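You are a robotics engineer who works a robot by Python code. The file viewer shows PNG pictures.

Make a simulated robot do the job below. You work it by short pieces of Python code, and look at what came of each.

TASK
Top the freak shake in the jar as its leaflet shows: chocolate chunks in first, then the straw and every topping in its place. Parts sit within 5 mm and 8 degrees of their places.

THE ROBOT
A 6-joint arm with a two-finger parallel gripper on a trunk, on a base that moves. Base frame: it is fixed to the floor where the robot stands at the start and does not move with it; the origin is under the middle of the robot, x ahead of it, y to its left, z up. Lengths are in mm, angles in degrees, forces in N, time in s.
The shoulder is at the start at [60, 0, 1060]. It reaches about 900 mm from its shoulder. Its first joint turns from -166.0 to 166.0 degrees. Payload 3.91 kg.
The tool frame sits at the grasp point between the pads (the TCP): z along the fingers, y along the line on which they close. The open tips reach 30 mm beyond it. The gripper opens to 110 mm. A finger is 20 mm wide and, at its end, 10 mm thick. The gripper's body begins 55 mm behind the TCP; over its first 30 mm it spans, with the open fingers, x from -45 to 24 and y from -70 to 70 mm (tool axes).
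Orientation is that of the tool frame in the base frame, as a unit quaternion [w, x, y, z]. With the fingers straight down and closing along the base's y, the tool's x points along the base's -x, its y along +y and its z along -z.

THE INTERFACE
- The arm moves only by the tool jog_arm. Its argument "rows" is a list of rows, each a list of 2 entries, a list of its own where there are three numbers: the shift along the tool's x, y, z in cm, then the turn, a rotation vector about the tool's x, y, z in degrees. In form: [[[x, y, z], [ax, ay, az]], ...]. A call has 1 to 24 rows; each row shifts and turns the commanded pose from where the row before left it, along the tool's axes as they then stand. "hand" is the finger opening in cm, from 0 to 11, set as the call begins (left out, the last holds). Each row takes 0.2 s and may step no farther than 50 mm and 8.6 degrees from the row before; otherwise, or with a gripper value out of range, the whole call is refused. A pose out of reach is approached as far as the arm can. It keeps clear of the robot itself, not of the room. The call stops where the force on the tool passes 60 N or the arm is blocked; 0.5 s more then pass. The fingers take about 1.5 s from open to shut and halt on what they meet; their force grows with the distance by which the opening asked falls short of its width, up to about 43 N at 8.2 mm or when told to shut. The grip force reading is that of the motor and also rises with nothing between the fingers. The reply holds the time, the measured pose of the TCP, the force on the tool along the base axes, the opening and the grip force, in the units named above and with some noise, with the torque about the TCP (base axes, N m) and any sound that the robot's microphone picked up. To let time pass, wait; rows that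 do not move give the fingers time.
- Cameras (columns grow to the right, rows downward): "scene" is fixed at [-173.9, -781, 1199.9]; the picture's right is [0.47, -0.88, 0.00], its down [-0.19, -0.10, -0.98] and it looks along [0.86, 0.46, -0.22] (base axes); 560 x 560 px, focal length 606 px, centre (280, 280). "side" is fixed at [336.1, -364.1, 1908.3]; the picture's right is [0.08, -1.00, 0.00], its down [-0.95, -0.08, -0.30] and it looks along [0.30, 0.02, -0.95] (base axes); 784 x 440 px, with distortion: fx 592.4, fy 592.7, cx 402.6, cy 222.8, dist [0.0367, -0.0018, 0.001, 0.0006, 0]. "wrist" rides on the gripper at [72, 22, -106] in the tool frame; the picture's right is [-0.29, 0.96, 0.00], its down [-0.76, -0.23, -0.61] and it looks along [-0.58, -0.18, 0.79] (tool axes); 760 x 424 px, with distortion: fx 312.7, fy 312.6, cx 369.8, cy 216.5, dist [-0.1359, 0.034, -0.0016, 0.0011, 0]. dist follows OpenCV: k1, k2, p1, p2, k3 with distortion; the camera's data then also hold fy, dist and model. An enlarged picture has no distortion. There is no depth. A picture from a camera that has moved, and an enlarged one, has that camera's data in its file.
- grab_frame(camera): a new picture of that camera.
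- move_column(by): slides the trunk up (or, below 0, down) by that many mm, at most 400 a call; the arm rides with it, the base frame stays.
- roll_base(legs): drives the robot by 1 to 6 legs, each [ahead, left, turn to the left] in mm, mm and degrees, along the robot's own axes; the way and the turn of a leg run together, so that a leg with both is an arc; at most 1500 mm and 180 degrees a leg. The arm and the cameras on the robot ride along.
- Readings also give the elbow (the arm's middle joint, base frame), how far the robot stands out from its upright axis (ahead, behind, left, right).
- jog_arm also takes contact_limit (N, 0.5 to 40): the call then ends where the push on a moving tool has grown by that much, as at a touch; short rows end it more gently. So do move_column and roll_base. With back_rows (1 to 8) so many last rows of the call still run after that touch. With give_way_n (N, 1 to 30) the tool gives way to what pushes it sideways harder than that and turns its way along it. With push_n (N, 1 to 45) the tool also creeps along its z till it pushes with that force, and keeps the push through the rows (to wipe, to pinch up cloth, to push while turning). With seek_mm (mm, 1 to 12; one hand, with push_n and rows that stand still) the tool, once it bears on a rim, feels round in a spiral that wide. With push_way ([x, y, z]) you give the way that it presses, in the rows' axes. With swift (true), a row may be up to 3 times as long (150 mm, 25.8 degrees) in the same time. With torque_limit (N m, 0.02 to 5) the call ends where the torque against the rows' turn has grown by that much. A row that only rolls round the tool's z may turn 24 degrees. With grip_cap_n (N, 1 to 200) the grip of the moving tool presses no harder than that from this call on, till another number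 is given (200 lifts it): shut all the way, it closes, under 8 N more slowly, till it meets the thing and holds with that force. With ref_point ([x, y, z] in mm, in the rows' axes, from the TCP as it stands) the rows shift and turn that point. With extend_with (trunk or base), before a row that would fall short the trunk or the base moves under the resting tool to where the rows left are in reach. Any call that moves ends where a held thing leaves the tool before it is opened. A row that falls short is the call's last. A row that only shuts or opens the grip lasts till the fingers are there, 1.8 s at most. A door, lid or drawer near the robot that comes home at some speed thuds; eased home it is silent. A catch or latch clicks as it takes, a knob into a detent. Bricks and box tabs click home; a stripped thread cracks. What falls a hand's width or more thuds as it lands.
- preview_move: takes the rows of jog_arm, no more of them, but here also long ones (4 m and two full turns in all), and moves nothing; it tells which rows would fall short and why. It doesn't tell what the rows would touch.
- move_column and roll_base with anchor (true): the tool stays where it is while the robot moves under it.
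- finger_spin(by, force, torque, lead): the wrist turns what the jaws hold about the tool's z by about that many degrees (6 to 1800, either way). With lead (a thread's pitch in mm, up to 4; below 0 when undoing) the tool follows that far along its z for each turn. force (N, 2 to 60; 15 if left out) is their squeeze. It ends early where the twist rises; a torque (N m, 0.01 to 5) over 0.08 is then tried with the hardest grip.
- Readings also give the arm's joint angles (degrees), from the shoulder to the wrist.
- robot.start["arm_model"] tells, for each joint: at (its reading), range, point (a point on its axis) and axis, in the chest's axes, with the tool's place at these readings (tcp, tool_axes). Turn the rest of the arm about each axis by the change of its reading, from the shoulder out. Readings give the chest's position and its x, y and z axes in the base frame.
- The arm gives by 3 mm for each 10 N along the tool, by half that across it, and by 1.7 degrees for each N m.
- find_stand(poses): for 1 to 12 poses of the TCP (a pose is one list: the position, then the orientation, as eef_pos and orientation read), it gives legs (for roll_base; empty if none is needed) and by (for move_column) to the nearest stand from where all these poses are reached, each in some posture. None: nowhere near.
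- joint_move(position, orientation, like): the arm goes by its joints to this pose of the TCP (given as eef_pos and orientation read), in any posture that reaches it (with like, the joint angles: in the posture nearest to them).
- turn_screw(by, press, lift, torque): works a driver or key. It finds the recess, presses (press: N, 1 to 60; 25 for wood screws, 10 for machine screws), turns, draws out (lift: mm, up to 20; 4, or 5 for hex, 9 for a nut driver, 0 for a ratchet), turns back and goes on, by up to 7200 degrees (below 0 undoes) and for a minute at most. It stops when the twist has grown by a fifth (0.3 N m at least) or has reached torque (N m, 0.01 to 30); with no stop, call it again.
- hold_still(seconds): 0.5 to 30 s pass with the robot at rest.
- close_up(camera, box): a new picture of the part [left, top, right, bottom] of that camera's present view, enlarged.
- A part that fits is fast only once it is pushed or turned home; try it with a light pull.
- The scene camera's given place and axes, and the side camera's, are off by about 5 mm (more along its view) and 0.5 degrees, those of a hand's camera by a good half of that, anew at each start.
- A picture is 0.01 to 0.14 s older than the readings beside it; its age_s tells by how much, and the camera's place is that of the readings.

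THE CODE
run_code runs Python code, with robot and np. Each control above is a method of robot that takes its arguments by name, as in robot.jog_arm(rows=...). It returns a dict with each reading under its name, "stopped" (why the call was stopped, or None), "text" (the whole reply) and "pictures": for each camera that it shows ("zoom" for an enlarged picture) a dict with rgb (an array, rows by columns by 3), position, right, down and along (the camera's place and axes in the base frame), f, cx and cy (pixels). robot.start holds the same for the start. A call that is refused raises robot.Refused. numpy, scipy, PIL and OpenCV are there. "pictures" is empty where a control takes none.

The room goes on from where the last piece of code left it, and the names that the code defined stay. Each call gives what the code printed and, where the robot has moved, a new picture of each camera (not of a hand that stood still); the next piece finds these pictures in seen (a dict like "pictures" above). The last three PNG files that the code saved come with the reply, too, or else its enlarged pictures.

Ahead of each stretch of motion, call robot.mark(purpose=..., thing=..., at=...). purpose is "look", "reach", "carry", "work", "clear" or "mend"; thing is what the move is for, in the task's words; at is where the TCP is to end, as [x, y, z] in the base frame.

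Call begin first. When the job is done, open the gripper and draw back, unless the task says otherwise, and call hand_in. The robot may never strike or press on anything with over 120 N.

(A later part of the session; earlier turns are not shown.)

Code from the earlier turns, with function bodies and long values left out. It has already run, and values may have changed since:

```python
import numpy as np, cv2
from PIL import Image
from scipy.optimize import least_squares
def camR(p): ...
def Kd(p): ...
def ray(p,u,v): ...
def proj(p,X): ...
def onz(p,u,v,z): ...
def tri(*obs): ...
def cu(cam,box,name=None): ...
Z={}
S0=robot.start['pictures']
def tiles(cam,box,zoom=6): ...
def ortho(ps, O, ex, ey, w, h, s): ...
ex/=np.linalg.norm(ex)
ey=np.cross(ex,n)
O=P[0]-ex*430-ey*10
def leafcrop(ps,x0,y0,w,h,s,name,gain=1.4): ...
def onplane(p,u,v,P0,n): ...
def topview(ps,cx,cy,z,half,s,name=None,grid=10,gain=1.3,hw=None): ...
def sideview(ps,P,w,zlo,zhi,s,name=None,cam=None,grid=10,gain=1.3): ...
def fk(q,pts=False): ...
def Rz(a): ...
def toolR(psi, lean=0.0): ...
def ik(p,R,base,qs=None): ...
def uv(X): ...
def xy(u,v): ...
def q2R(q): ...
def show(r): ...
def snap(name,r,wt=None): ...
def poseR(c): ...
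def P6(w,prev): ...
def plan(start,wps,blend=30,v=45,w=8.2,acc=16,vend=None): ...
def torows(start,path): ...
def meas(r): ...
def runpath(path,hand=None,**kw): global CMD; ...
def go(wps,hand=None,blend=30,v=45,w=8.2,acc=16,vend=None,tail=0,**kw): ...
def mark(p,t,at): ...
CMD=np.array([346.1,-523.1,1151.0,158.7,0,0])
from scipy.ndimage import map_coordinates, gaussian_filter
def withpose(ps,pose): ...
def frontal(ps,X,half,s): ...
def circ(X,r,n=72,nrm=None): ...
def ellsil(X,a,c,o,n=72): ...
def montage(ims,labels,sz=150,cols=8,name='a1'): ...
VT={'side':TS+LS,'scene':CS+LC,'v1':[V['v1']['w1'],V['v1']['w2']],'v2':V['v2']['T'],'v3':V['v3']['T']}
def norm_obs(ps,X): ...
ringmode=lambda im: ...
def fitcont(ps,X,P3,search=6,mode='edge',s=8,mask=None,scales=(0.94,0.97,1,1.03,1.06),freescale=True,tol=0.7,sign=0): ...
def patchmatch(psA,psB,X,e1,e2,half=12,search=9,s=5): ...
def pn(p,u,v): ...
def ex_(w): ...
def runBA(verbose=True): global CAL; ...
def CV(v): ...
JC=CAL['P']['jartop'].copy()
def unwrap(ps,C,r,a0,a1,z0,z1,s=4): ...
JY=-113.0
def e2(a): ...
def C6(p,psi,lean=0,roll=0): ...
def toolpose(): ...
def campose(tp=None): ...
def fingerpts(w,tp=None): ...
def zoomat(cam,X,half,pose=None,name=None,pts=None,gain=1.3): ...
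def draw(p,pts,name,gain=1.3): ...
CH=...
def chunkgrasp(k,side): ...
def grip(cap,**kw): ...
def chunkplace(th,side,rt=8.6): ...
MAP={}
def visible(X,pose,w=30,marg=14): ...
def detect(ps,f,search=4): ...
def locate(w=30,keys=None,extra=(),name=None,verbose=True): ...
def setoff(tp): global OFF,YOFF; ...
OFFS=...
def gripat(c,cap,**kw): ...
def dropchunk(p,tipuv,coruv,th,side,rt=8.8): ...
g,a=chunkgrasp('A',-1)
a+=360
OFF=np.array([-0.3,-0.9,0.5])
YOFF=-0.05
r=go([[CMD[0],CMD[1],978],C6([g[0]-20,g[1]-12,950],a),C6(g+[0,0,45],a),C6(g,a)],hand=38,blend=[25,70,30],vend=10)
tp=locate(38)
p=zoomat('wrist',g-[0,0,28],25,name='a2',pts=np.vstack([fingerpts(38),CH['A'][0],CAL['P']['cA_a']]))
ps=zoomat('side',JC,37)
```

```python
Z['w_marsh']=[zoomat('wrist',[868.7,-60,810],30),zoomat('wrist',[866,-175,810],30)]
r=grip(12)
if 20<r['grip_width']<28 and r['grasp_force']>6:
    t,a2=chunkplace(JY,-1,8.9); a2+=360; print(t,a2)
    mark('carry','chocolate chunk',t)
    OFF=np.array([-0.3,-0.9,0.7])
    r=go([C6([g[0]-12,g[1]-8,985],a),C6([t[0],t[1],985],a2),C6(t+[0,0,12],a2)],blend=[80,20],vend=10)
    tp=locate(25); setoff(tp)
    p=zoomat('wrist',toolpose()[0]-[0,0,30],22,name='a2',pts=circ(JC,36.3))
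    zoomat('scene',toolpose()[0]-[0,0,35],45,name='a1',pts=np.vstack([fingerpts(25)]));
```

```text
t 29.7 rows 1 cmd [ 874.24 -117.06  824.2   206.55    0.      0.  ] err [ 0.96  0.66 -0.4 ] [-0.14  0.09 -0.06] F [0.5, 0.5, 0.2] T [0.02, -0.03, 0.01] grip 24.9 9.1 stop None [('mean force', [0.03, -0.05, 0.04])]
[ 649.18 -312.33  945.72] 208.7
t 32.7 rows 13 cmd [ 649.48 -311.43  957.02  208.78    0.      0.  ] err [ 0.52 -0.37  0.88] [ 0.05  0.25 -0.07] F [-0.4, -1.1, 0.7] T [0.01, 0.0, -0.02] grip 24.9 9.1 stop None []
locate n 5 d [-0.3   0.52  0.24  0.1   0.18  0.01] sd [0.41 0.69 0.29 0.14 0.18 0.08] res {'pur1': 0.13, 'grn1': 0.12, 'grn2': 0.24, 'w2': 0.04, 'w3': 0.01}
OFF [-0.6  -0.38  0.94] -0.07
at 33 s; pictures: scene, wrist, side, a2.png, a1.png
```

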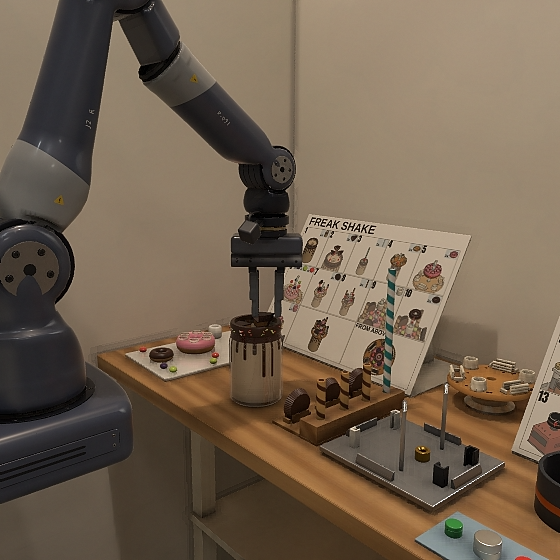

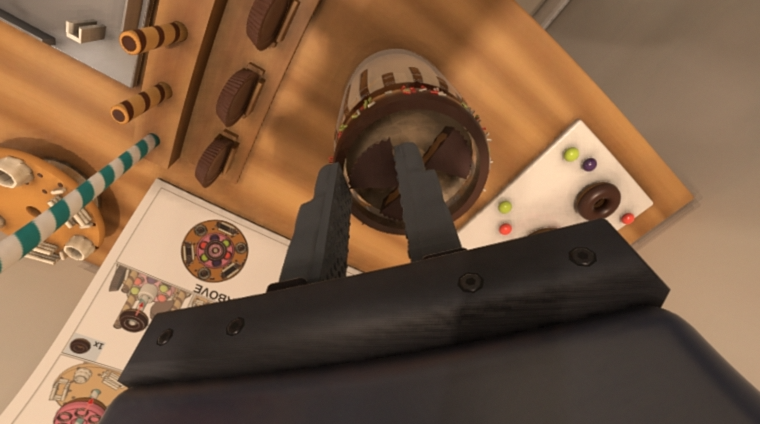

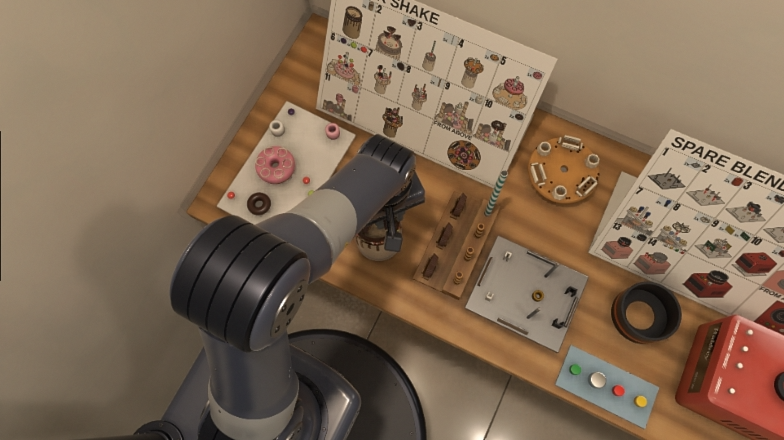

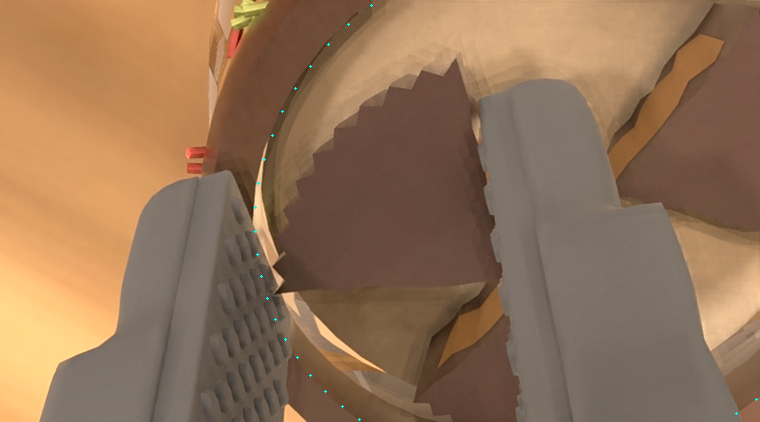

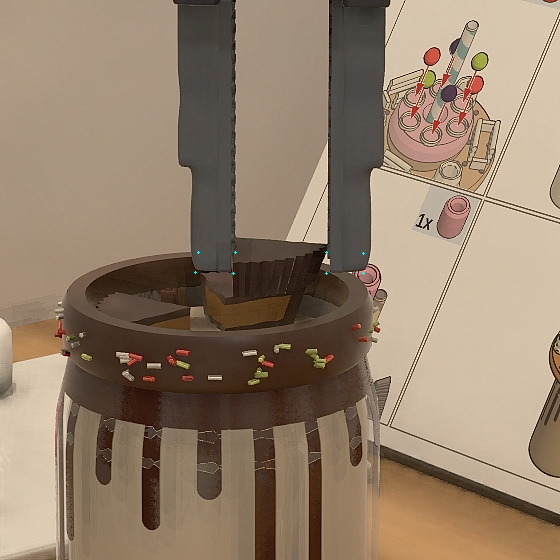

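```python
p=dropchunk(p,(503,283),(457,59),JY,-1,8.9)
ST=CAL['P']['strawtop'].copy()
sideview(CV('scene'),ST,25,780,1025,4,'a1')
a=topview(CV('side'),ST[0],ST[1],ST[2],12,20,None,grid=5); b=topview(CV('side'),ST[0],ST[1],812,12,20,None,grid=5)
Image.fromarray(np.hstack([a,b])).save('a3.png')
```

```text
[-9.75 10.74 26.  ] [16.12 12.61 26.  ] [ 649.07 -310.98  945.82] 4.126918475179622
t 33.8 rows 4 cmd [ 649.67 -310.6   944.88  212.91    0.      0.  ] err [-0.87 -1.6   0.72] [0.22 0.06 0.08] F [-0.2, -0.5, -0.4] T [0.03, 0.01, -0.01] grip 24.9 8.9 stop None []
locate n 5 d [ 0.01 -0.1   0.67  0.14  0.14 -0.01] sd [0.35 0.69 0.29 0.15 0.17 0.08] res {'pur1': 0.19, 'grn1': 0.09, 'grn2': 0.2, 'w2': 0.07, 'w3': 0.05}
OFF [-0.59 -0.47  1.61] -0.08
miss [ 0.01 -0.1   0.67]
t 34.3 rows 1 cmd [ 649.67 -310.6   944.88  212.91    0.      0.  ] err [ 0.93 -0.5   1.12] [0.19 0.17 0.08] F [0.4, -0.9, -1.0] T [0.0, 0.02, 0.0] grip 33.8 0.0 stop None [('mean force', [-0.03, 0.01, 0.24])]
at 34 s; pictures: scene, wrist, side, a2.png, a1.png, a3.png
```

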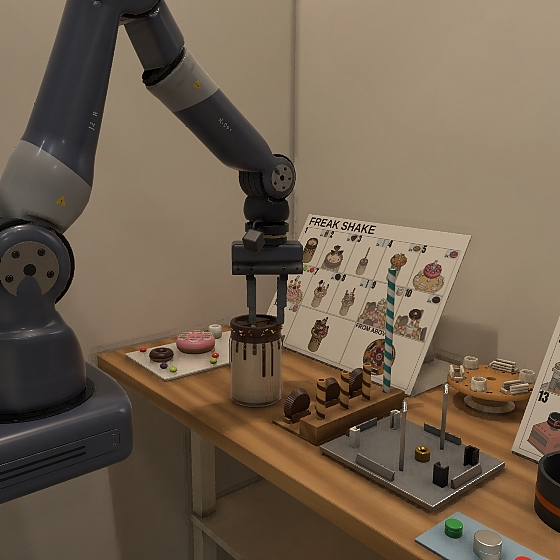

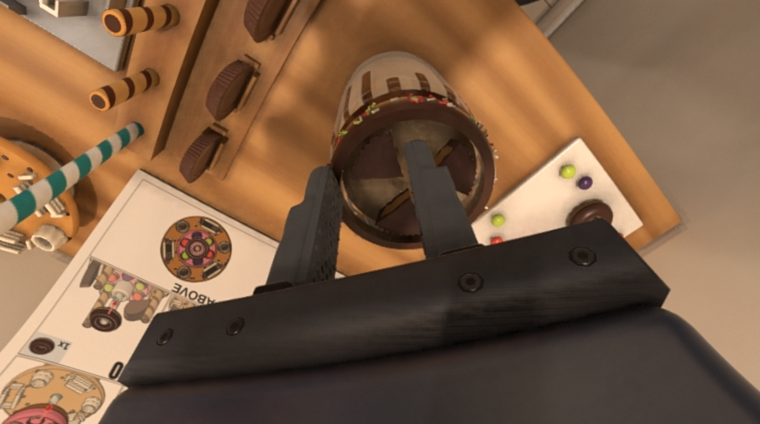

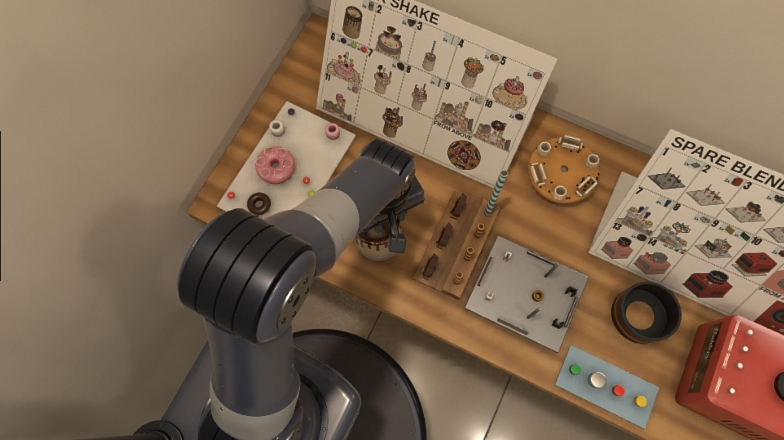

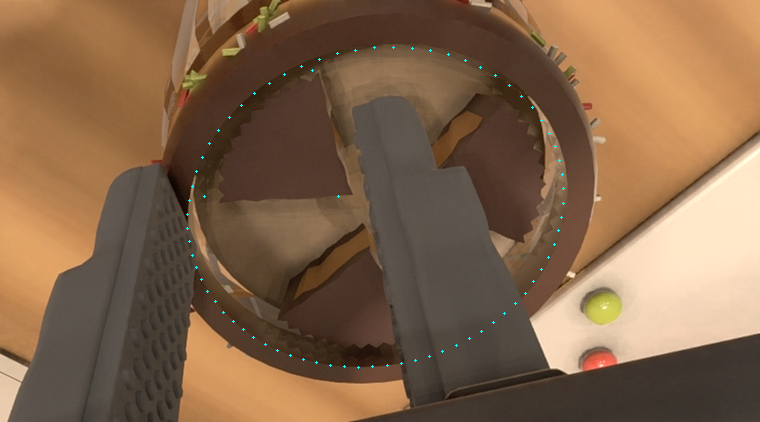

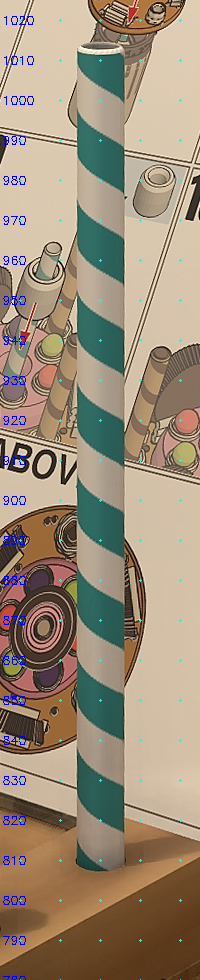

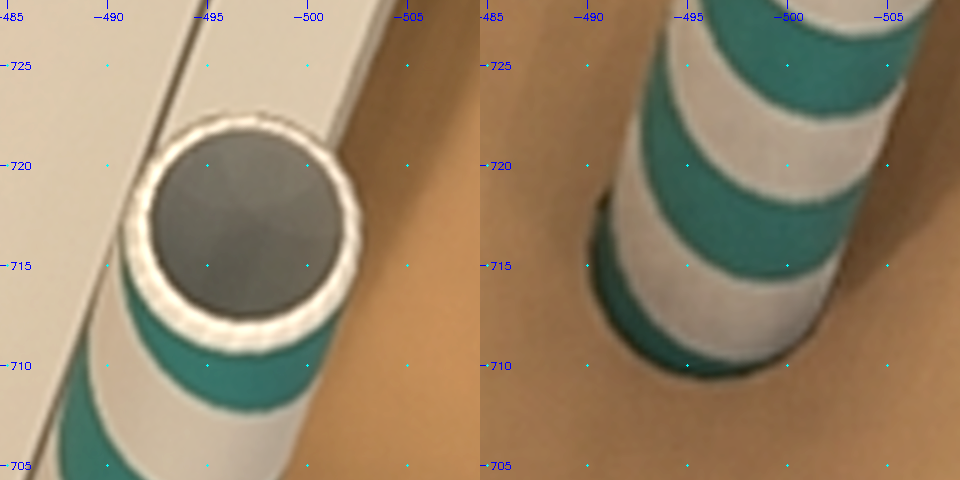

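```python
ST=np.array([716.4,-496.7,1013.0])
g=ST+[0,0,-8]
OFF=np.array([0,-1.0,0.5]); YOFF=0.2
mark('reach','straw',g)
r=go([[CMD[0],CMD[1],1030],C6(ST+[-10,25,70],165),C6(ST+[0,0,62],160),C6(g,160)],hand=30,blend=[60,40,25],vend=10)
tp=locate(30); setoff(tp); print(tp[0]-g)
p=zoomat('wrist',g-[0,0,10],30,name='a2',pts=np.vstack([fingerpts(30),circ(ST,6,24)]));
zoomat('scene',g,45,name='a3',pts=np.vstack([fingerpts(30)]));
ps=zoomat('side',JC,37); topview([ps],JC[0],JC[1],911.4,45,8,'a1',grid=5);
```

```text
t 37.7 rows 13 cmd [ 716.4 -495.7 1004.5  159.8    0.     0. ] err [ 0.4 -1.   1.1] [ 0.11 -0.02 -0.08] F [0.9, -0.2, 0.3] T [0.02, 0.01, -0.03] grip 31.2 0.1 stop None []
locate n 1 d [-0.01  0.32 -0.04  0.01 -0.   -0.  ] sd [0.51 0.57 1.99 0.2  0.19 0.2 ] res {'w3': 0.0}
OFF [-0.01 -0.68  0.46] 0.2
[-0.01  0.32 -0.04]
at 38 s; pictures: scene, wrist, side, a2.png, a3.png, a1.png
```

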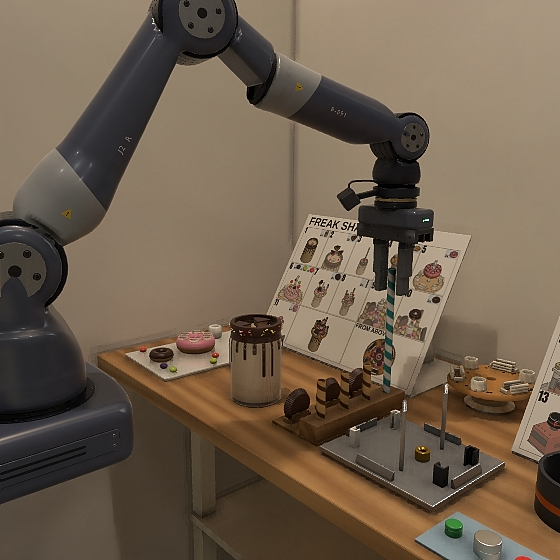

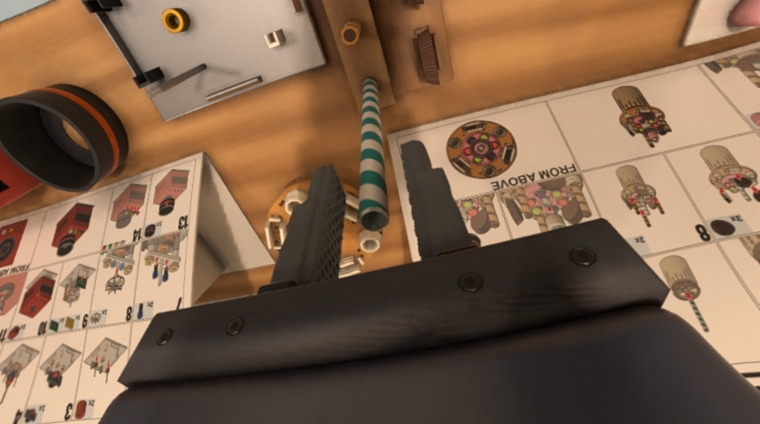

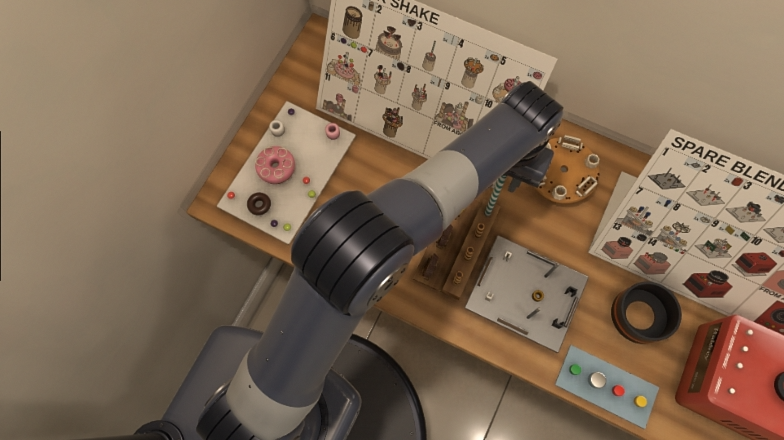

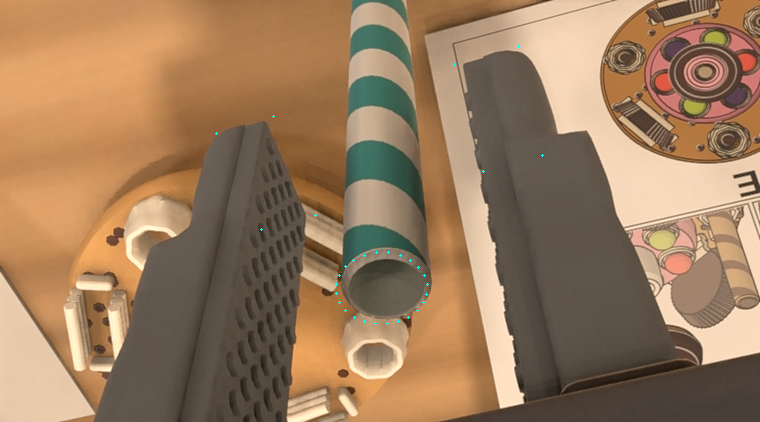

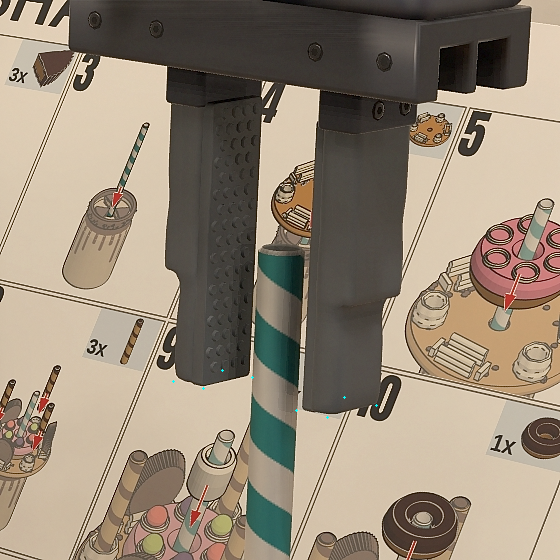

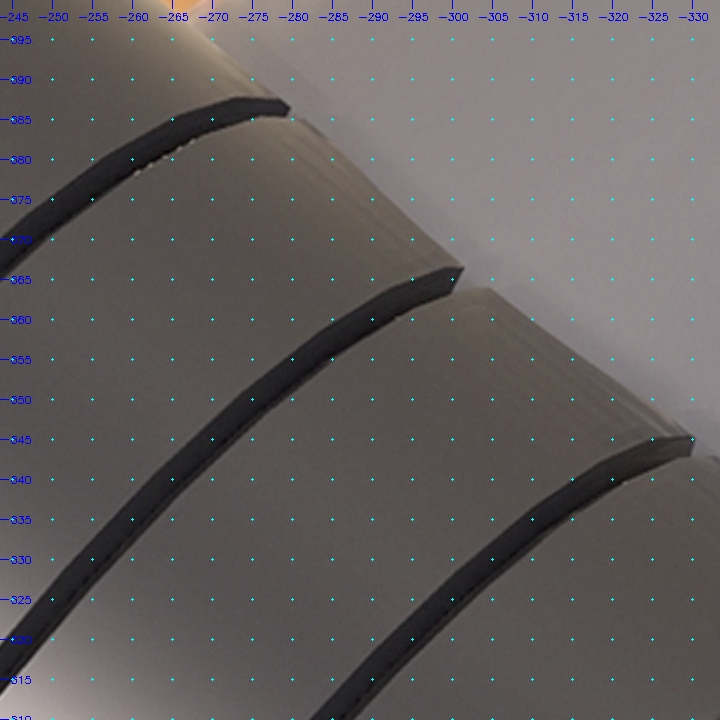

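```python
LP=np.array([CAL['P'][k] for k in CAL['P'] if k[0]=='L' and k[1:].isdigit()]); lc=LP.mean(0); U,S_,Vt=np.linalg.svd(LP-lc); ln=Vt[2]*np.sign(Vt[2][2]); print(S_,ln)
lex=np.cross([0,0,1],ln); lex/=np.linalg.norm(lex); ley=np.cross(lex,ln)
SIDE=CV('side'); SCENE=CV('scene')
for n_,(px,py) in enumerate([(185,240),(420,250),(905,230),(1145,260),(180,540),(420,510),(660,520),(900,560),(1140,560),(180,790),(540,740),(535,830),(960,760),(1070,830),(830,660),(980,665),(95,660),(265,660)]):
    Xo=O+ex*px/3+ey*py/3; n=norm_obs(VT['side'],Xo); o=CAL['side'][0]; rr=CAL['side'][1].T@np.r_[n,1]
    MAP['P%d'%n_]=('patch',o+rr*((lc-o)@ln)/(rr@ln))
_detect=detect
def detect(ps,f,search=4):
    if f[0]=='patch':
        Xo,sc=patchmatch(SIDE,ps,f[1],lex,ley,half=11,search=5,s=5)
        if Xo is None or sc<0.75: return None,0,0,None
        return Xo,sc,0,frontal(ps,f[1],14,4)[0]
    return _detect(ps,f,search)
def locate(w=30,keys=None,extra=(),name=None,verbose=True,skip=()):
    tp=toolpose(); pose=campose(); obs=[];ims=[];lb=[]
    for k,f in MAP.items():
        if (keys is not None and k not in keys) or k in skip: continue
        if not visible(f[1],pose,w,marg=18 if f[0]=='patch' else 14): continue
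        p=zoomat('wrist',f[1],24 if f[0]=='patch' else 20,pose); Xo,sc,res,vis=detect([p],f)
        if Xo is None: continue
        obs.append((k,f[1],norm_obs([p],Xo),0.25)); ims.append(vis); lb.append(f'{k} {sc:.2f}')
    obs+=list(extra)
    for rep in range(3):
        def res(x,split=False):
            c=campose((tp[0]+x[:3],ex_(x[3:])@tp[1])); a=[]
            for k,X,n,sg in obs: Xc=c[1]@(X-c[0]); a.append((Xc[:2]-n*Xc[2])/sg/np.sqrt(1+0.5*n@n))
            if split: return a
            return np.concatenate(a+[x[:3]/1.5,x[3:]/np.array([0.2,0.2,0.3])])
        s=least_squares(res,np.zeros(6),loss='soft_l1',f_scale=1.5); x=s.x
        e=[np.linalg.norm(e) for e in res(x,True)]
        if not e or max(e)<4: break
        obs=[o for o,ee in zip(obs,e) if ee<max(4,0.6*max(e))]
    sd=np.sqrt(np.diag(np.linalg.inv(s.jac.T@s.jac)))
    if verbose: print('locate n',len(obs),'d',x,'sd',sd,'res',{o[0]:round(float(np.linalg.norm(e)*o[3]),2) for o,e in zip(obs,res(x,True))})
    if name and ims: montage(ims,lb,120,10,name)
    return tp[0]+x[:3],ex_(x[3:])@tp[1]
def tri2(X,P3fun,views,**kw):
    A=np.zeros((3,3));b=np.zeros(3);vis=[];rs=[]
    for ps in views:
        Xo,sc,res,v=fitcont(ps,X,P3fun(X),**kw); vis.append(v)
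        o=np.array(ps[0]['position']); r=(Xo-o)/np.linalg.norm(Xo-o); M=np.eye(3)-np.outer(r,r); A+=M;b+=M@o; rs.append((o,M,sc))
    X=np.linalg.solve(A,b); return X,[(round(float(np.linalg.norm(M@(X-o))),2),round(float(sc),3)) for o,M,sc in rs],vis
tp=locate(31,name='a1'); setoff(tp); print(tp[0]-g)
X,e=tri((withpose([S0['side']],CAL['side'])[0],538.5,295),(withpose([S0['scene']],CAL['scene'])[0],422,449)); print(X,e)
a=topview(SIDE,X[0],X[1],X[2],15,14,None,grid=5); b=sideview(SCENE,X,15,X[2]-20,X[2]+10,14,None,grid=5)
Image.fromarray(np.hstack([a,b])).save('a2.png')
```

```text
[424.08 316.25   0.3 ] [-0.81  0.32  0.5 ]
locate n 9 d [-0.27 -0.56  0.54  0.14 -0.04 -0.28] sd [0.37 0.31 0.57 0.09 0.14 0.05] res {'w3': 0.04, 'P5': 0.08, 'P7': 0.05, 'P10': 0.03, 'P11': 0.03, 'P12': 0.06, 'P13': 0.06, 'P14': 0.03, 'P15': 0.05}
OFF [-0.28 -1.23  1.  ] -0.08
[-0.28 -0.23  0.5 ]
[ 563.16 -597.83  806.54] [0.35 0.35]
at 38 s; pictures: a1.png, a2.png
```

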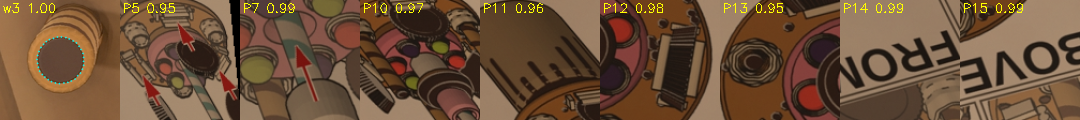

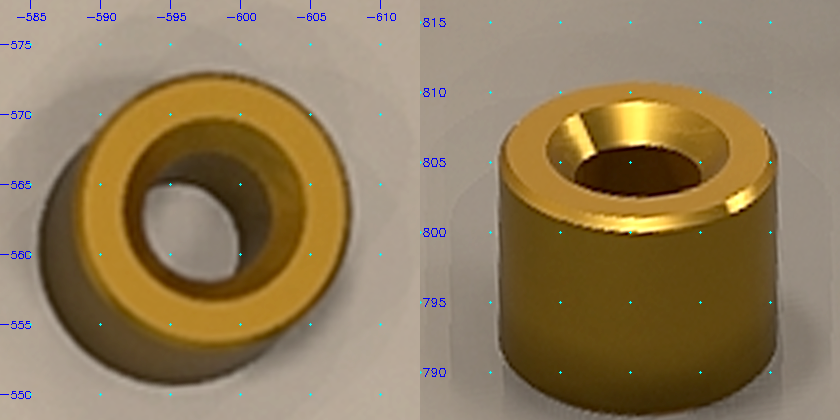

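```python
Xb,e,vis=tri2(X,lambda X:circ(X,6.5),[SIDE,SCENE],search=1.5,scales=(1,)); print(Xb,e)
MAP['bush']=('disc',Xb,6.5)
r=grip(18)
if 8<r['grip_width']<13.5 and r['grasp_force']>8:
    gs=toolpose()[0].copy()
    mark('carry','straw',[JC[0],JC[1],1008])
    OFF=np.array([-0.28,-1.2,0.8])
    r=go([[CMD[0],CMD[1],1150],C6([JC[0],JC[1],1156],150),C6([JC[0],JC[1],1148],150)],blend=[85,6],acc=12,vend=8)
    tp=locate(12); setoff(tp)
    p=zoomat('wrist',JC,45,name='a2',pts=np.vstack([circ(JC,36.3)]))
    ps=zoomat('scene',[JC[0],JC[1],1030],135); sideview([ps],JC,25,900,1165,3.5,'a1');
```

```text
[ 563.38 -598.31  805.85] [(0.04, 1.007), (0.04, 1.007)]
t 39.6 rows 1 cmd [ 716.4 -495.7 1004.5  159.8    0.     0. ] err [1.  0.6 0.6] [ 0.15  0.21 -0.08] F [-0.3, -0.3, 0.1] T [-0.04, 0.02, -0.01] grip 11.0 15.4 stop None [('mean force', [-0.04, -0.02, 0.13])]
t 43.0 rows 12 cmd [ 655.19 -287.28 1147.2   150.08    0.      0.  ] err [0.21 0.18 0.1 ] [0.17 0.19 0.37] F [0.3, -0.3, -0.6] T [-0.02, 0.05, -0.04] grip 11.0 15.5 stop None []
locate n 16 d [ 0.36  0.17 -0.34  0.18  0.05  0.43] sd [0.4  0.42 0.21 0.06 0.06 0.03] res {'red2': 0.06, 'grn2': 0.09, 'pur2': 0.07, 'ring4': 0.06, 'ring5': 0.07, 'w1': 0.04, 'w2': 0.04, 'w3': 0.11, 'P4': 0.19, 'P5': 0.1, 'P9': 0.1, 'P10': 0.06, 'P11': 0.09, 'P16': 0.02, 'P17': 0.06, 'bush': 0.11}
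OFF [ 0.08 -1.03  0.46] 0.35
at 43 s; pictures: scene, wrist, side, a2.png, a1.png
```

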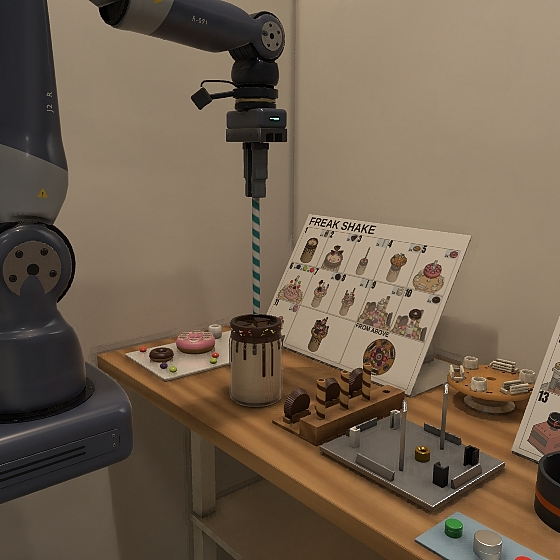

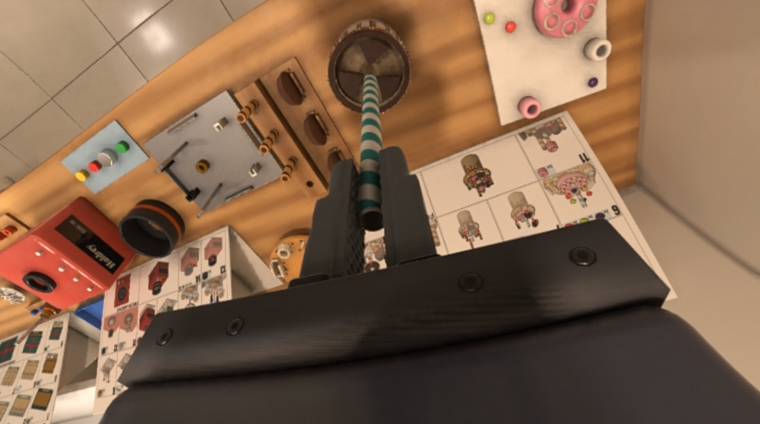

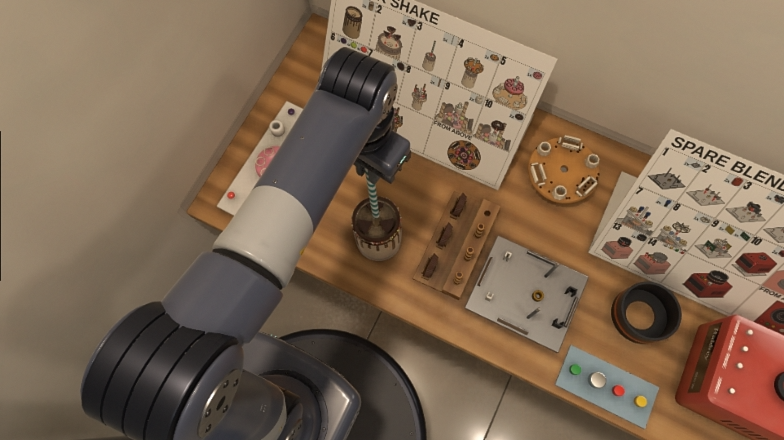

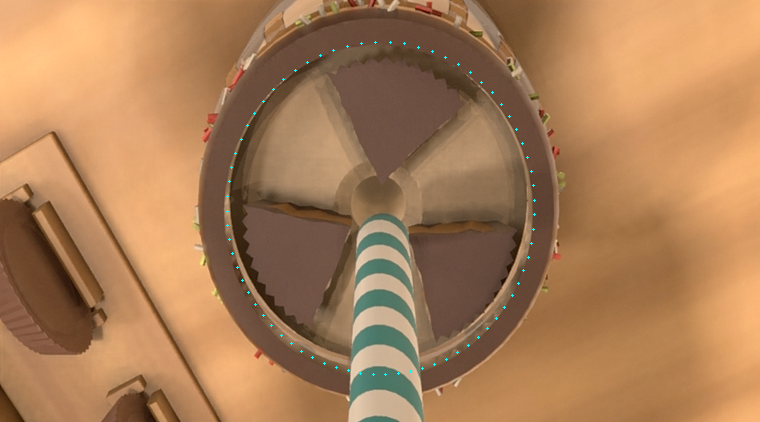

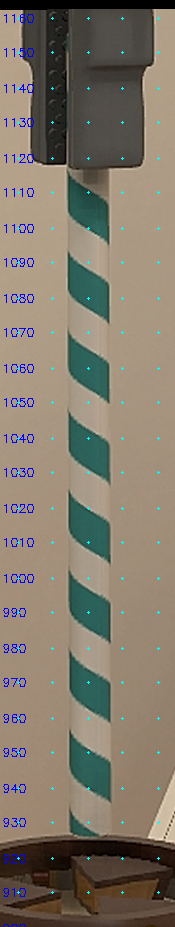

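```python
ps=zoomat('side',JC,30); pc=zoomat('scene',JC+[0,0,10],30); pw=zoomat('wrist',JC,30)
a=topview([ps],JC[0],JC[1],911.4,38,8,None,grid=5); b=topview([pw],JC[0],JC[1],911.4,38,8,None,grid=5)
Image.fromarray(np.hstack([a,b])).save('a1.png')
a=topview([ps],JC[0],JC[1],926.5,12,18,None,grid=2); b=topview([pw],JC[0],JC[1],926.5,12,18,None,grid=2); c_=sideview([pc],JC,12,916,940,18,None,grid=2)
Image.fromarray(np.hstack([a,b,c_])).save('a2.png')
def rodaxis(cam_ps,X0,X1,rad,n=14,search=3):
    # edges of a rod between X0 and X1 in one view: returns planes (normal, camera) samples
    o=np.array(cam_ps[0]['position']); ax=(X1-X0)/np.linalg.norm(X1-X0); e=np.cross(ax,(X0+X1)/2-o); e/=np.linalg.norm(e)
    L=np.linalg.norm(X1-X0); s=10; W=rad+search+1
    im=ortho(cam_ps,X0-e*W,e,ax,2*W,L,s).astype(float); Lg=np.log(im+12)
    G=np.sqrt(sum(gaussian_filter(Lg[...,k],(1.0,1.5),order=(0,1))**2 for k in range(3)))
    out=[]
    for blk,zc in zip(np.array_split(G,n),(np.arange(n)+0.5)*L/n):
        pr=np.median(blk,0)+0.3*blk.mean(0); xs=np.arange(len(pr))/s-W
        cs=np.arange(-search,search,0.02); best=max(((np.interp(cs-q,xs,pr)**.5+np.interp(cs+q,xs,pr)**.5).max(),q) for q in rad*np.array([0.96,0.98,1,1.02]))
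        q=best[1]; v=np.interp(cs-q,xs,pr)**.5+np.interp(cs+q,xs,pr)**.5; out.append((zc,cs[v.argmax()]))
    out=np.array(out); f=least_squares(lambda y:y[0]+y[1]*out[:,0]/L-out[:,1],[np.median(out[:,1]),0],loss='cauchy',f_scale=0.1)
    return e,f.x[0],f.x[0]+f.x[1],np.median(np.abs(f.fun))
def rod3(X0,X1,rad,views,**kw):
    E=[];A=[];B=[]
    for ps_ in views:
        e,a,b,res=rodaxis(ps_,X0,X1,rad,**kw); print(' rod',e,round(a,2),round(b,2),round(res,2)); E.append(e[:2]);A.append(a);B.append(b)
    return X0+np.r_[np.linalg.lstsq(np.array(E),A,rcond=None)[0],0],X1+np.r_[np.linalg.lstsq(np.array(E),B,rcond=None)[0],0]
X0=np.array([JC[0],JC[1],932.]); X1=np.array([JC[0],JC[1],1080.])
vs=[[zoomat('scene',X0+(X1-X0)*f,45) for f in(0.2,0.8)],[zoomat('side',X0+(X1-X0)*f,30) for f in (0.2,0.8)],[zoomat('wrist',X0+(X1-X0)*f,25) for f in(0.1,0.5,0.9)]]
A_,B_=rod3(X0,X1,6,vs,n=8); print(A_-JC,B_-JC,toolpose()[0]-JC)
```

```text
rod [-0.51  0.86  0.  ] -0.85 -0.22 0.04
 rod [-0.23  0.97  0.  ] -0.53 -0.3 0.03
 rod [ 0.72  0.7  -0.  ] 0.29 0.32 0.02
[ 0.84 -0.42 17.28] [  0.48  -0.08 165.28] [  0.36   0.17 232.94]
at 43 s; pictures: a1.png, a2.png
```

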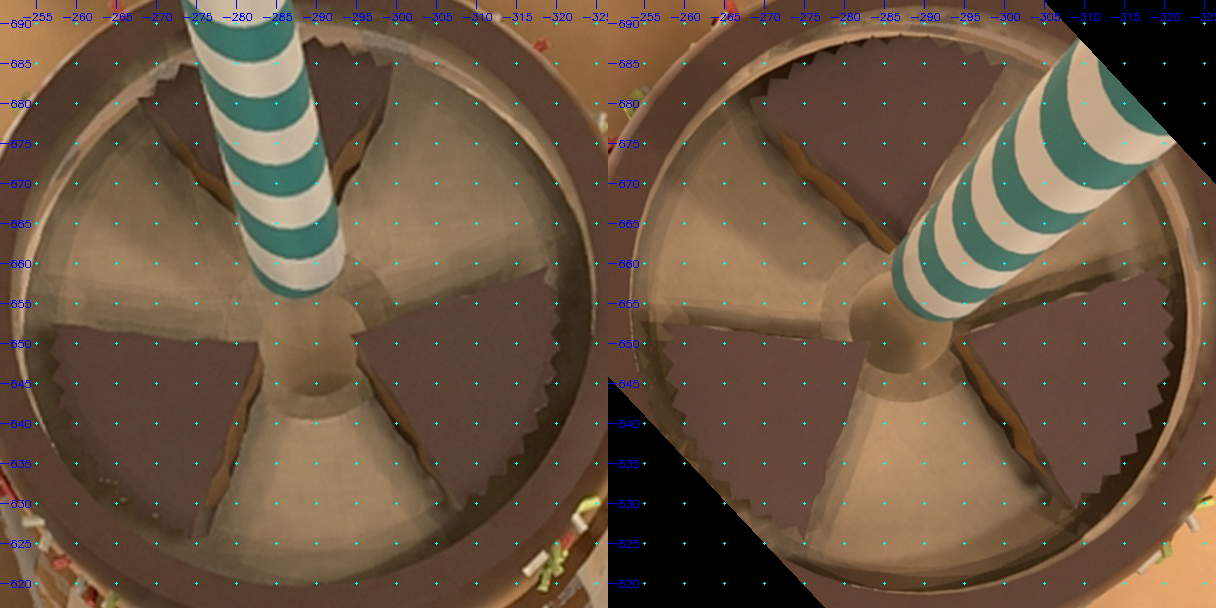

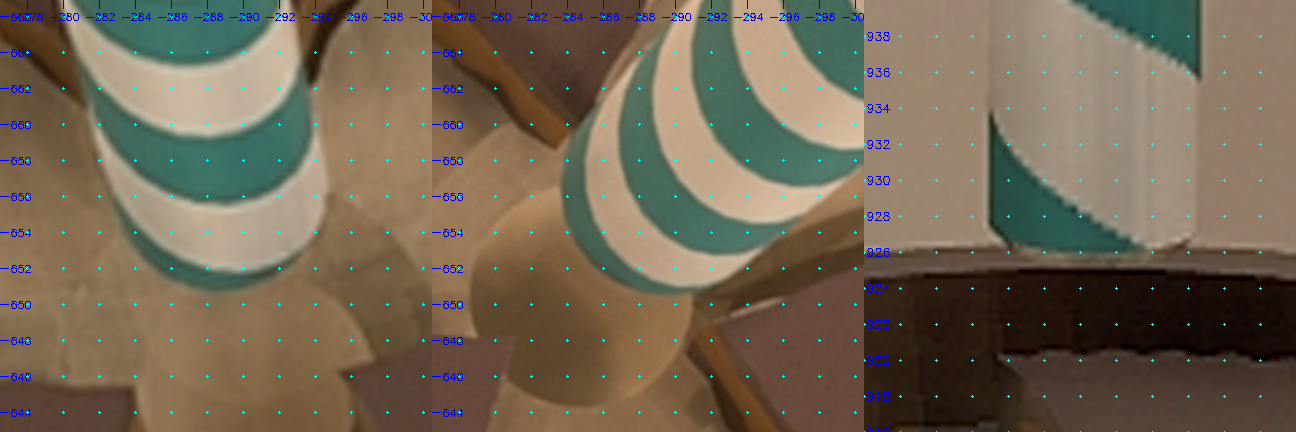

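```python
def resync(r):
    global CMD
    p,R=meas(r); CMD=CMD.copy(); CMD[:3]=p-np.array([0.6,-0.4,0.5])
c=CMD.copy(); c[:2]+=[-0.7,0.35]
z0=CMD[2]; path=[]
for dz in [-4,-12,-25,-45,-65,-85,-102,-114]+list(-114-1.5*np.arange(1,17)):
    k=c.copy(); k[2]=z0+dz; path.append(k)
mark('work','straw',[JC[0],JC[1],1020])
r=runpath(path,contact_limit=3)
print(r['text'])
if r['stopped']: resync(r)
tp=locate(12); setoff(tp); print(tp[0]-JC, 'straw bottom',tp[0][2]-220.2)
zoomat('scene',[JC[0],JC[1],970],70,name='a1');
```

```text
t 49.5 rows 24 cmd [ 654.49 -286.93 1009.2   150.08    0.      0.  ] err [ 0.11  0.03 15.5 ] [0.14 0.08 0.37] F [-0.6, 0.7, 1.2] T [0.01, -0.04, -0.01] grip 11.0 15.8 stop stopped in row 15: the force on the tool changed by as much as was asked; the commanded pose now lies on the row's line, as far along as the tool got []
clock: 49.5
eef_pos: [654.6, -286.9, 1024.7]
orientation: [-0.001, 0.255, 0.967, 0.001]
force: [-0.6, 0.7, 1.2]
wrist_torque: [0.01, -0.04, -0.01]
grip_width: 11.0
grasp_force: 15.8
joint angles: [-1.1, 18.9, 0.0, 98.8, 0.1, 62.5, 9.3]
elbow: [387.8, -191.1, 1413.5]
joints allow a turn about the tool's z of: [160.0, -180.0]
trunk travel left (down, up): [-500.0, 90.0]
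robot x, y, heading: [250.0, -138.3, -21.1]
stands out: [480.0, 296.0, 296.0, 296.0]
chest position: [249.4, -137.8, 1058.9]
chest axes: [[0.9321, -0.3623, -0.0004], [0.3623, 0.9321, -0.0005], [0.0006, 0.0003, 1.0]]
stopped in row 15: the force on the tool changed by as much as was asked; the commanded pose now lies on the row's line, as far along as the tool got
clock: 49.5
eef_pos: [654.6, -286.9, 1024.7]
orientation: [-0.001, 0.255, 0.967, 0.001]
force: [-0.6, 0.7, 1.2]
wrist_torque: [0.01, -0.04, -0.01]
grip_width: 11.0
grasp_force: 15.8
joint angles: [-1.1, 18.9, 0.0, 98.8, 0.1, 62.5, 9.3]
elbow: [387.8, -191.1, 1413.5]
joints allow a turn about the tool's z of: [160.0, -180.0]
trunk travel left (down, up): [-500.0, 90.0]
robot x, y, heading: [250.0, -138.3, -21.1]
stands out: [480.0, 296.0, 296.0, 296.0]
chest position: [249.4, -137.8, 1058.9]
chest axes: [[0.9321, -0.3623, -0.0004], [0.3623, 0.9321, -0.0005], [0.0006, 0.0003, 1.0]]
stopped in row 15: the force on the tool changed by as much as was asked; the commanded pose now lies on the row's line, as far along as the tool got
locate n 12 d [ 0.19 -0.64  1.63  0.16  0.01 -0.  ] sd [0.28 0.38 0.17 0.07 0.07 0.03] res {'red2': 0.06, 'grn2': 0.1, 'pur2': 0.06, 'ring0': 0.1, 'ring4': 0.05, 'ring5': 0.06, 'w1': 0.04, 'w2': 0.07, 'w3': 0.08, 'P9': 0.02, 'P11': 0.04, 'bush': 0.12}
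OFF [ 0.28 -1.67  2.09] 0.35
[ -0.63   0.31 111.57] straw bottom 806.0880387219202
at 50 s; pictures: scene, wrist, side, a1.png
```

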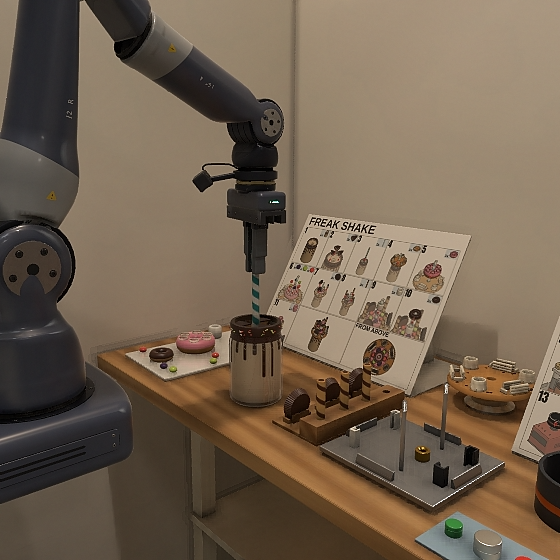

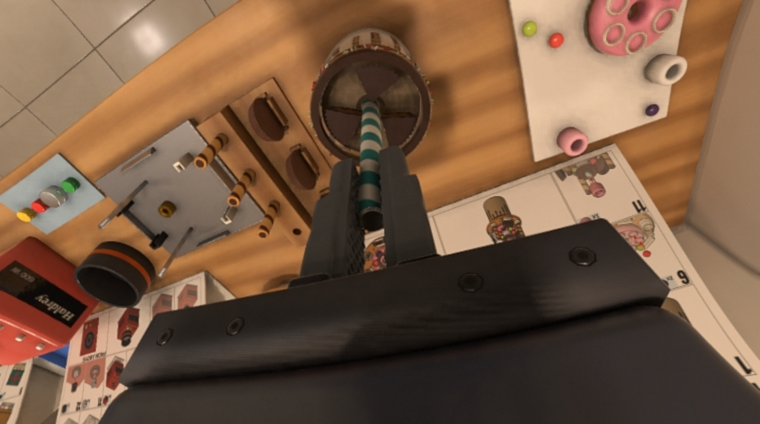

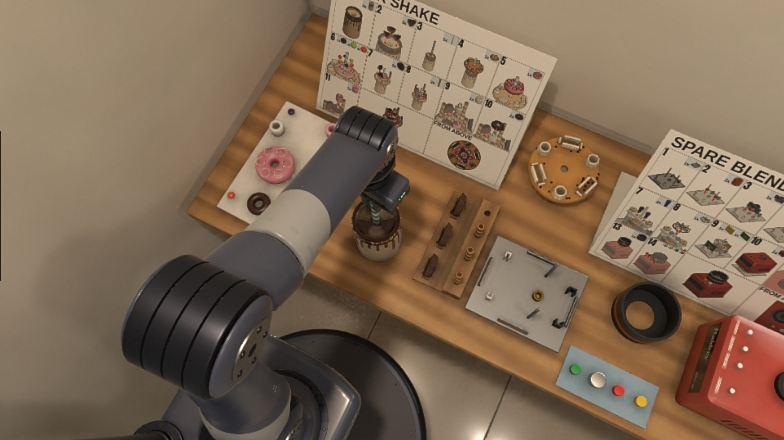

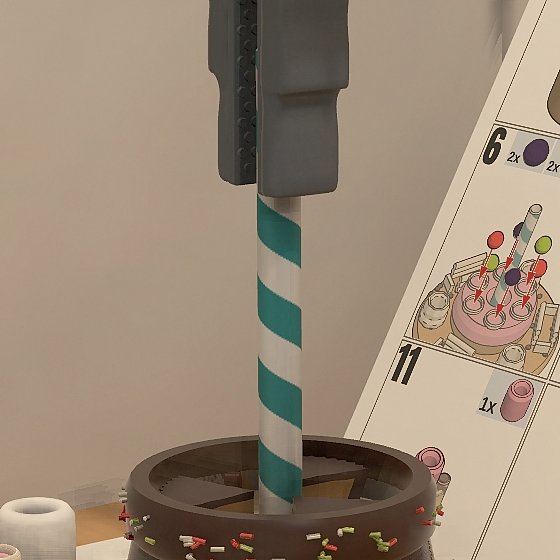

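```python
for k in ['w1']: pass
sd=withpose([S0['side']],CAL['side'])[0]; sc_=withpose([S0['scene']],CAL['scene'])[0]
zs=withpose([cu('side',[455,225,600,355],'a1')],CAL['side'])[0]; zc=withpose([cu('scene',[315,370,515,520],'a2')],CAL['scene'])[0]
CKC=np.array([816.5,-642.1,825.5])
Xh,e,vis=tri2(CAL['P']['cookhole'],lambda X:circ(X,7.8),[SIDE,SCENE],search=2); print(Xh,e)
ims=list(vis)
SK={}
for k in 'ABC':
    X,e,vis=tri2(CAL['P']['sock'+k],lambda X:circ(X,10),[SIDE,SCENE],search=2,mode=lambda im:im.mean(2),tol=1.2); SK[k]=X; print(k,X,e); ims+=vis
montage(ims,['']*8,200,4,'a3')
cc=np.mean(list(SK.values()),0); print(cc,[ (np.degrees(np.arctan2(*(X-cc)[1::-1])).round(1),np.linalg.norm((X-cc)[:2]).round(1)) for X in SK.values()])
```

```text
[ 815.29 -641.97  825.86] [(0.15, 1.016), (0.15, 1.018)]
A [ 851.87 -600.97  841.7 ] [(0.05, 0.988), (0.05, 0.986)]
B [ 761.74 -630.91  841.63] [(0.05, 0.987), (0.05, 0.99)]
C [ 832.74 -694.1   841.64] [(0.08, 0.988), (0.08, 0.988)]
[ 815.45 -642.    841.66] [(np.float64(48.4), np.float64(54.9)), (np.float64(168.3), np.float64(54.8)), (np.float64(-71.6), np.float64(54.9))]
at 50 s; pictures: a1.png, a2.png, a3.png
```

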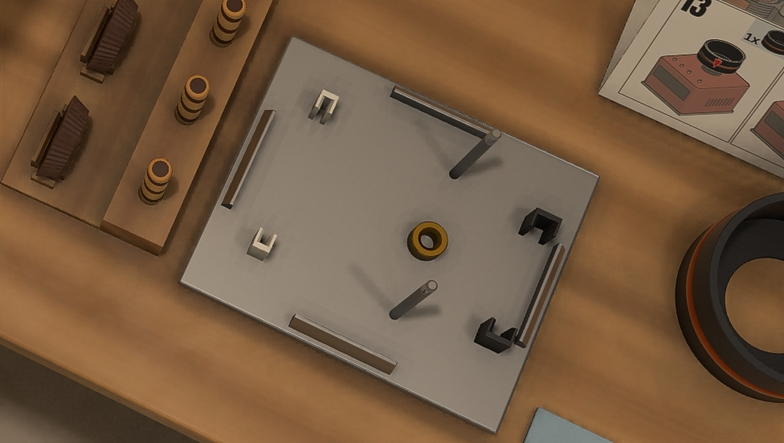

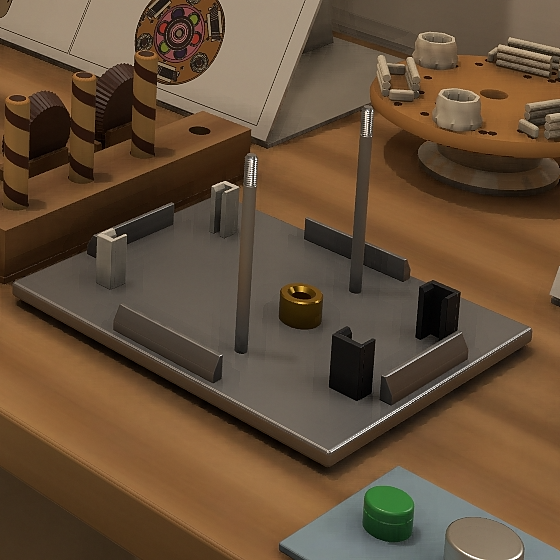

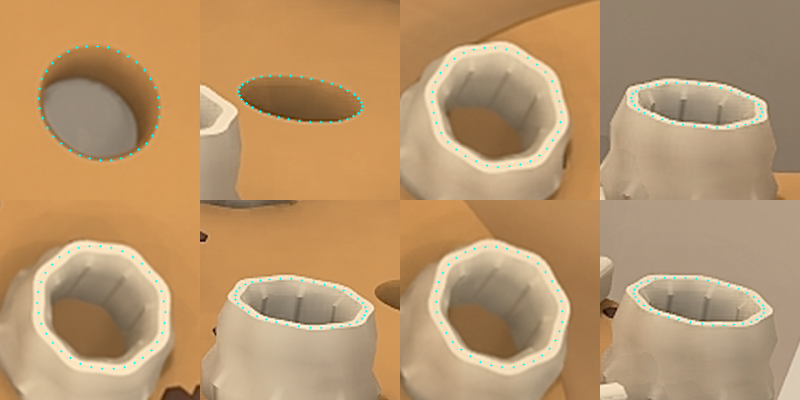

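```python
CKC=np.array([815.4,-642.0,825.7]); CKY=168.3
for a,b in [((433,286),(251,156)),((496,134),(368,107))]: print(tri((zs,*a),(zc,*b)))
def planeview(ps,C,e1,e2_,r1,r2,s,grid=2,lab=10,gain=1.3):
    e1=np.array(e1,float);e2_=np.array(e2_,float)
    im=ortho(ps,C+e1*r1[0]+e2_*r2[1],e1,-e2_,r1[1]-r1[0],r2[1]-r2[0],s)
    im=(255*(im/255.*gain).clip(0,1)**0.8).astype(np.uint8).copy()
    for a in np.arange(np.ceil(r1[0]/grid)*grid,r1[1],grid):
        for b in np.arange(np.ceil(r2[0]/grid)*grid,r2[1],grid):
            big=(a%lab==0 and b%lab==0)
            cv2.circle(im,(int(round((a-r1[0])*s)),int(round((r2[1]-b)*s))),2 if big else 0,(0,255,255) if not big else (255,0,0),-1)
    for a in np.arange(np.ceil(r1[0]/lab)*lab,r1[1],lab): cv2.putText(im,'%d'%a,(int((a-r1[0])*s)-8,12),0,0.4,(0,0,255),1)
    for b in np.arange(np.ceil(r2[0]/lab)*lab,r2[1],lab): cv2.putText(im,'%d'%b,(2,int((r2[1]-b)*s)+4),0,0.4,(0,0,255),1)
    return im
ims=[]
for a in (CKY-60,CKY+60,CKY+180):
    ims.append(planeview(SIDE,CKC+[0,0,12],e2(a-90),e2(a),(-28,28),(36,72),8))
a=CKY+60
ims2=[planeview(SCENE,CKC+16*e2(a-90),-e2(a),[0,0,1],(-76,-30),(-12,24),8),planeview(SCENE,CKC+64.5*e2(a),e2(a+90),[0,0,1],(-30,30),(-12,24),8)]
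M=np.hstack(ims); N=np.hstack(ims2); N=np.pad(N,((0,0),(0,M.shape[1]-N.shape[1]),(0,0)))
Image.fromarray(np.vstack([M,N])).save('a1.png')
RA=np.degrees(np.arctan2(*(CAL['P']['w3']-CAL['P']['w1'])[1::-1])); print(RA)
W1=CAL['P']['w1'].copy(); W1[2]=0
a=planeview(SIDE,W1+[0,0,812],e2(RA-90),e2(RA),(-75,-25),(-40,180),5,grid=5)
b=planeview(SIDE,W1+[0,0,834],e2(RA-90),e2(RA),(-75,-25),(-40,180),5,grid=5)
Image.fromarray(np.hstack([a,b])).save('a2.png')
Image.fromarray(planeview(SCENE,W1+46*e2(RA+90),e2(RA),[0,0,1],(-40,180),(775,845),6,grid=5)).save('a3.png')
```

```text
(array([ 522.16, -582.43,  887.72]), array([0.29, 0.29]))
(array([ 603.87, -614.48,  888.03]), array([0.19, 0.19]))
-20.652825659587982
at 50 s; pictures: a1.png, a2.png, a3.png
```

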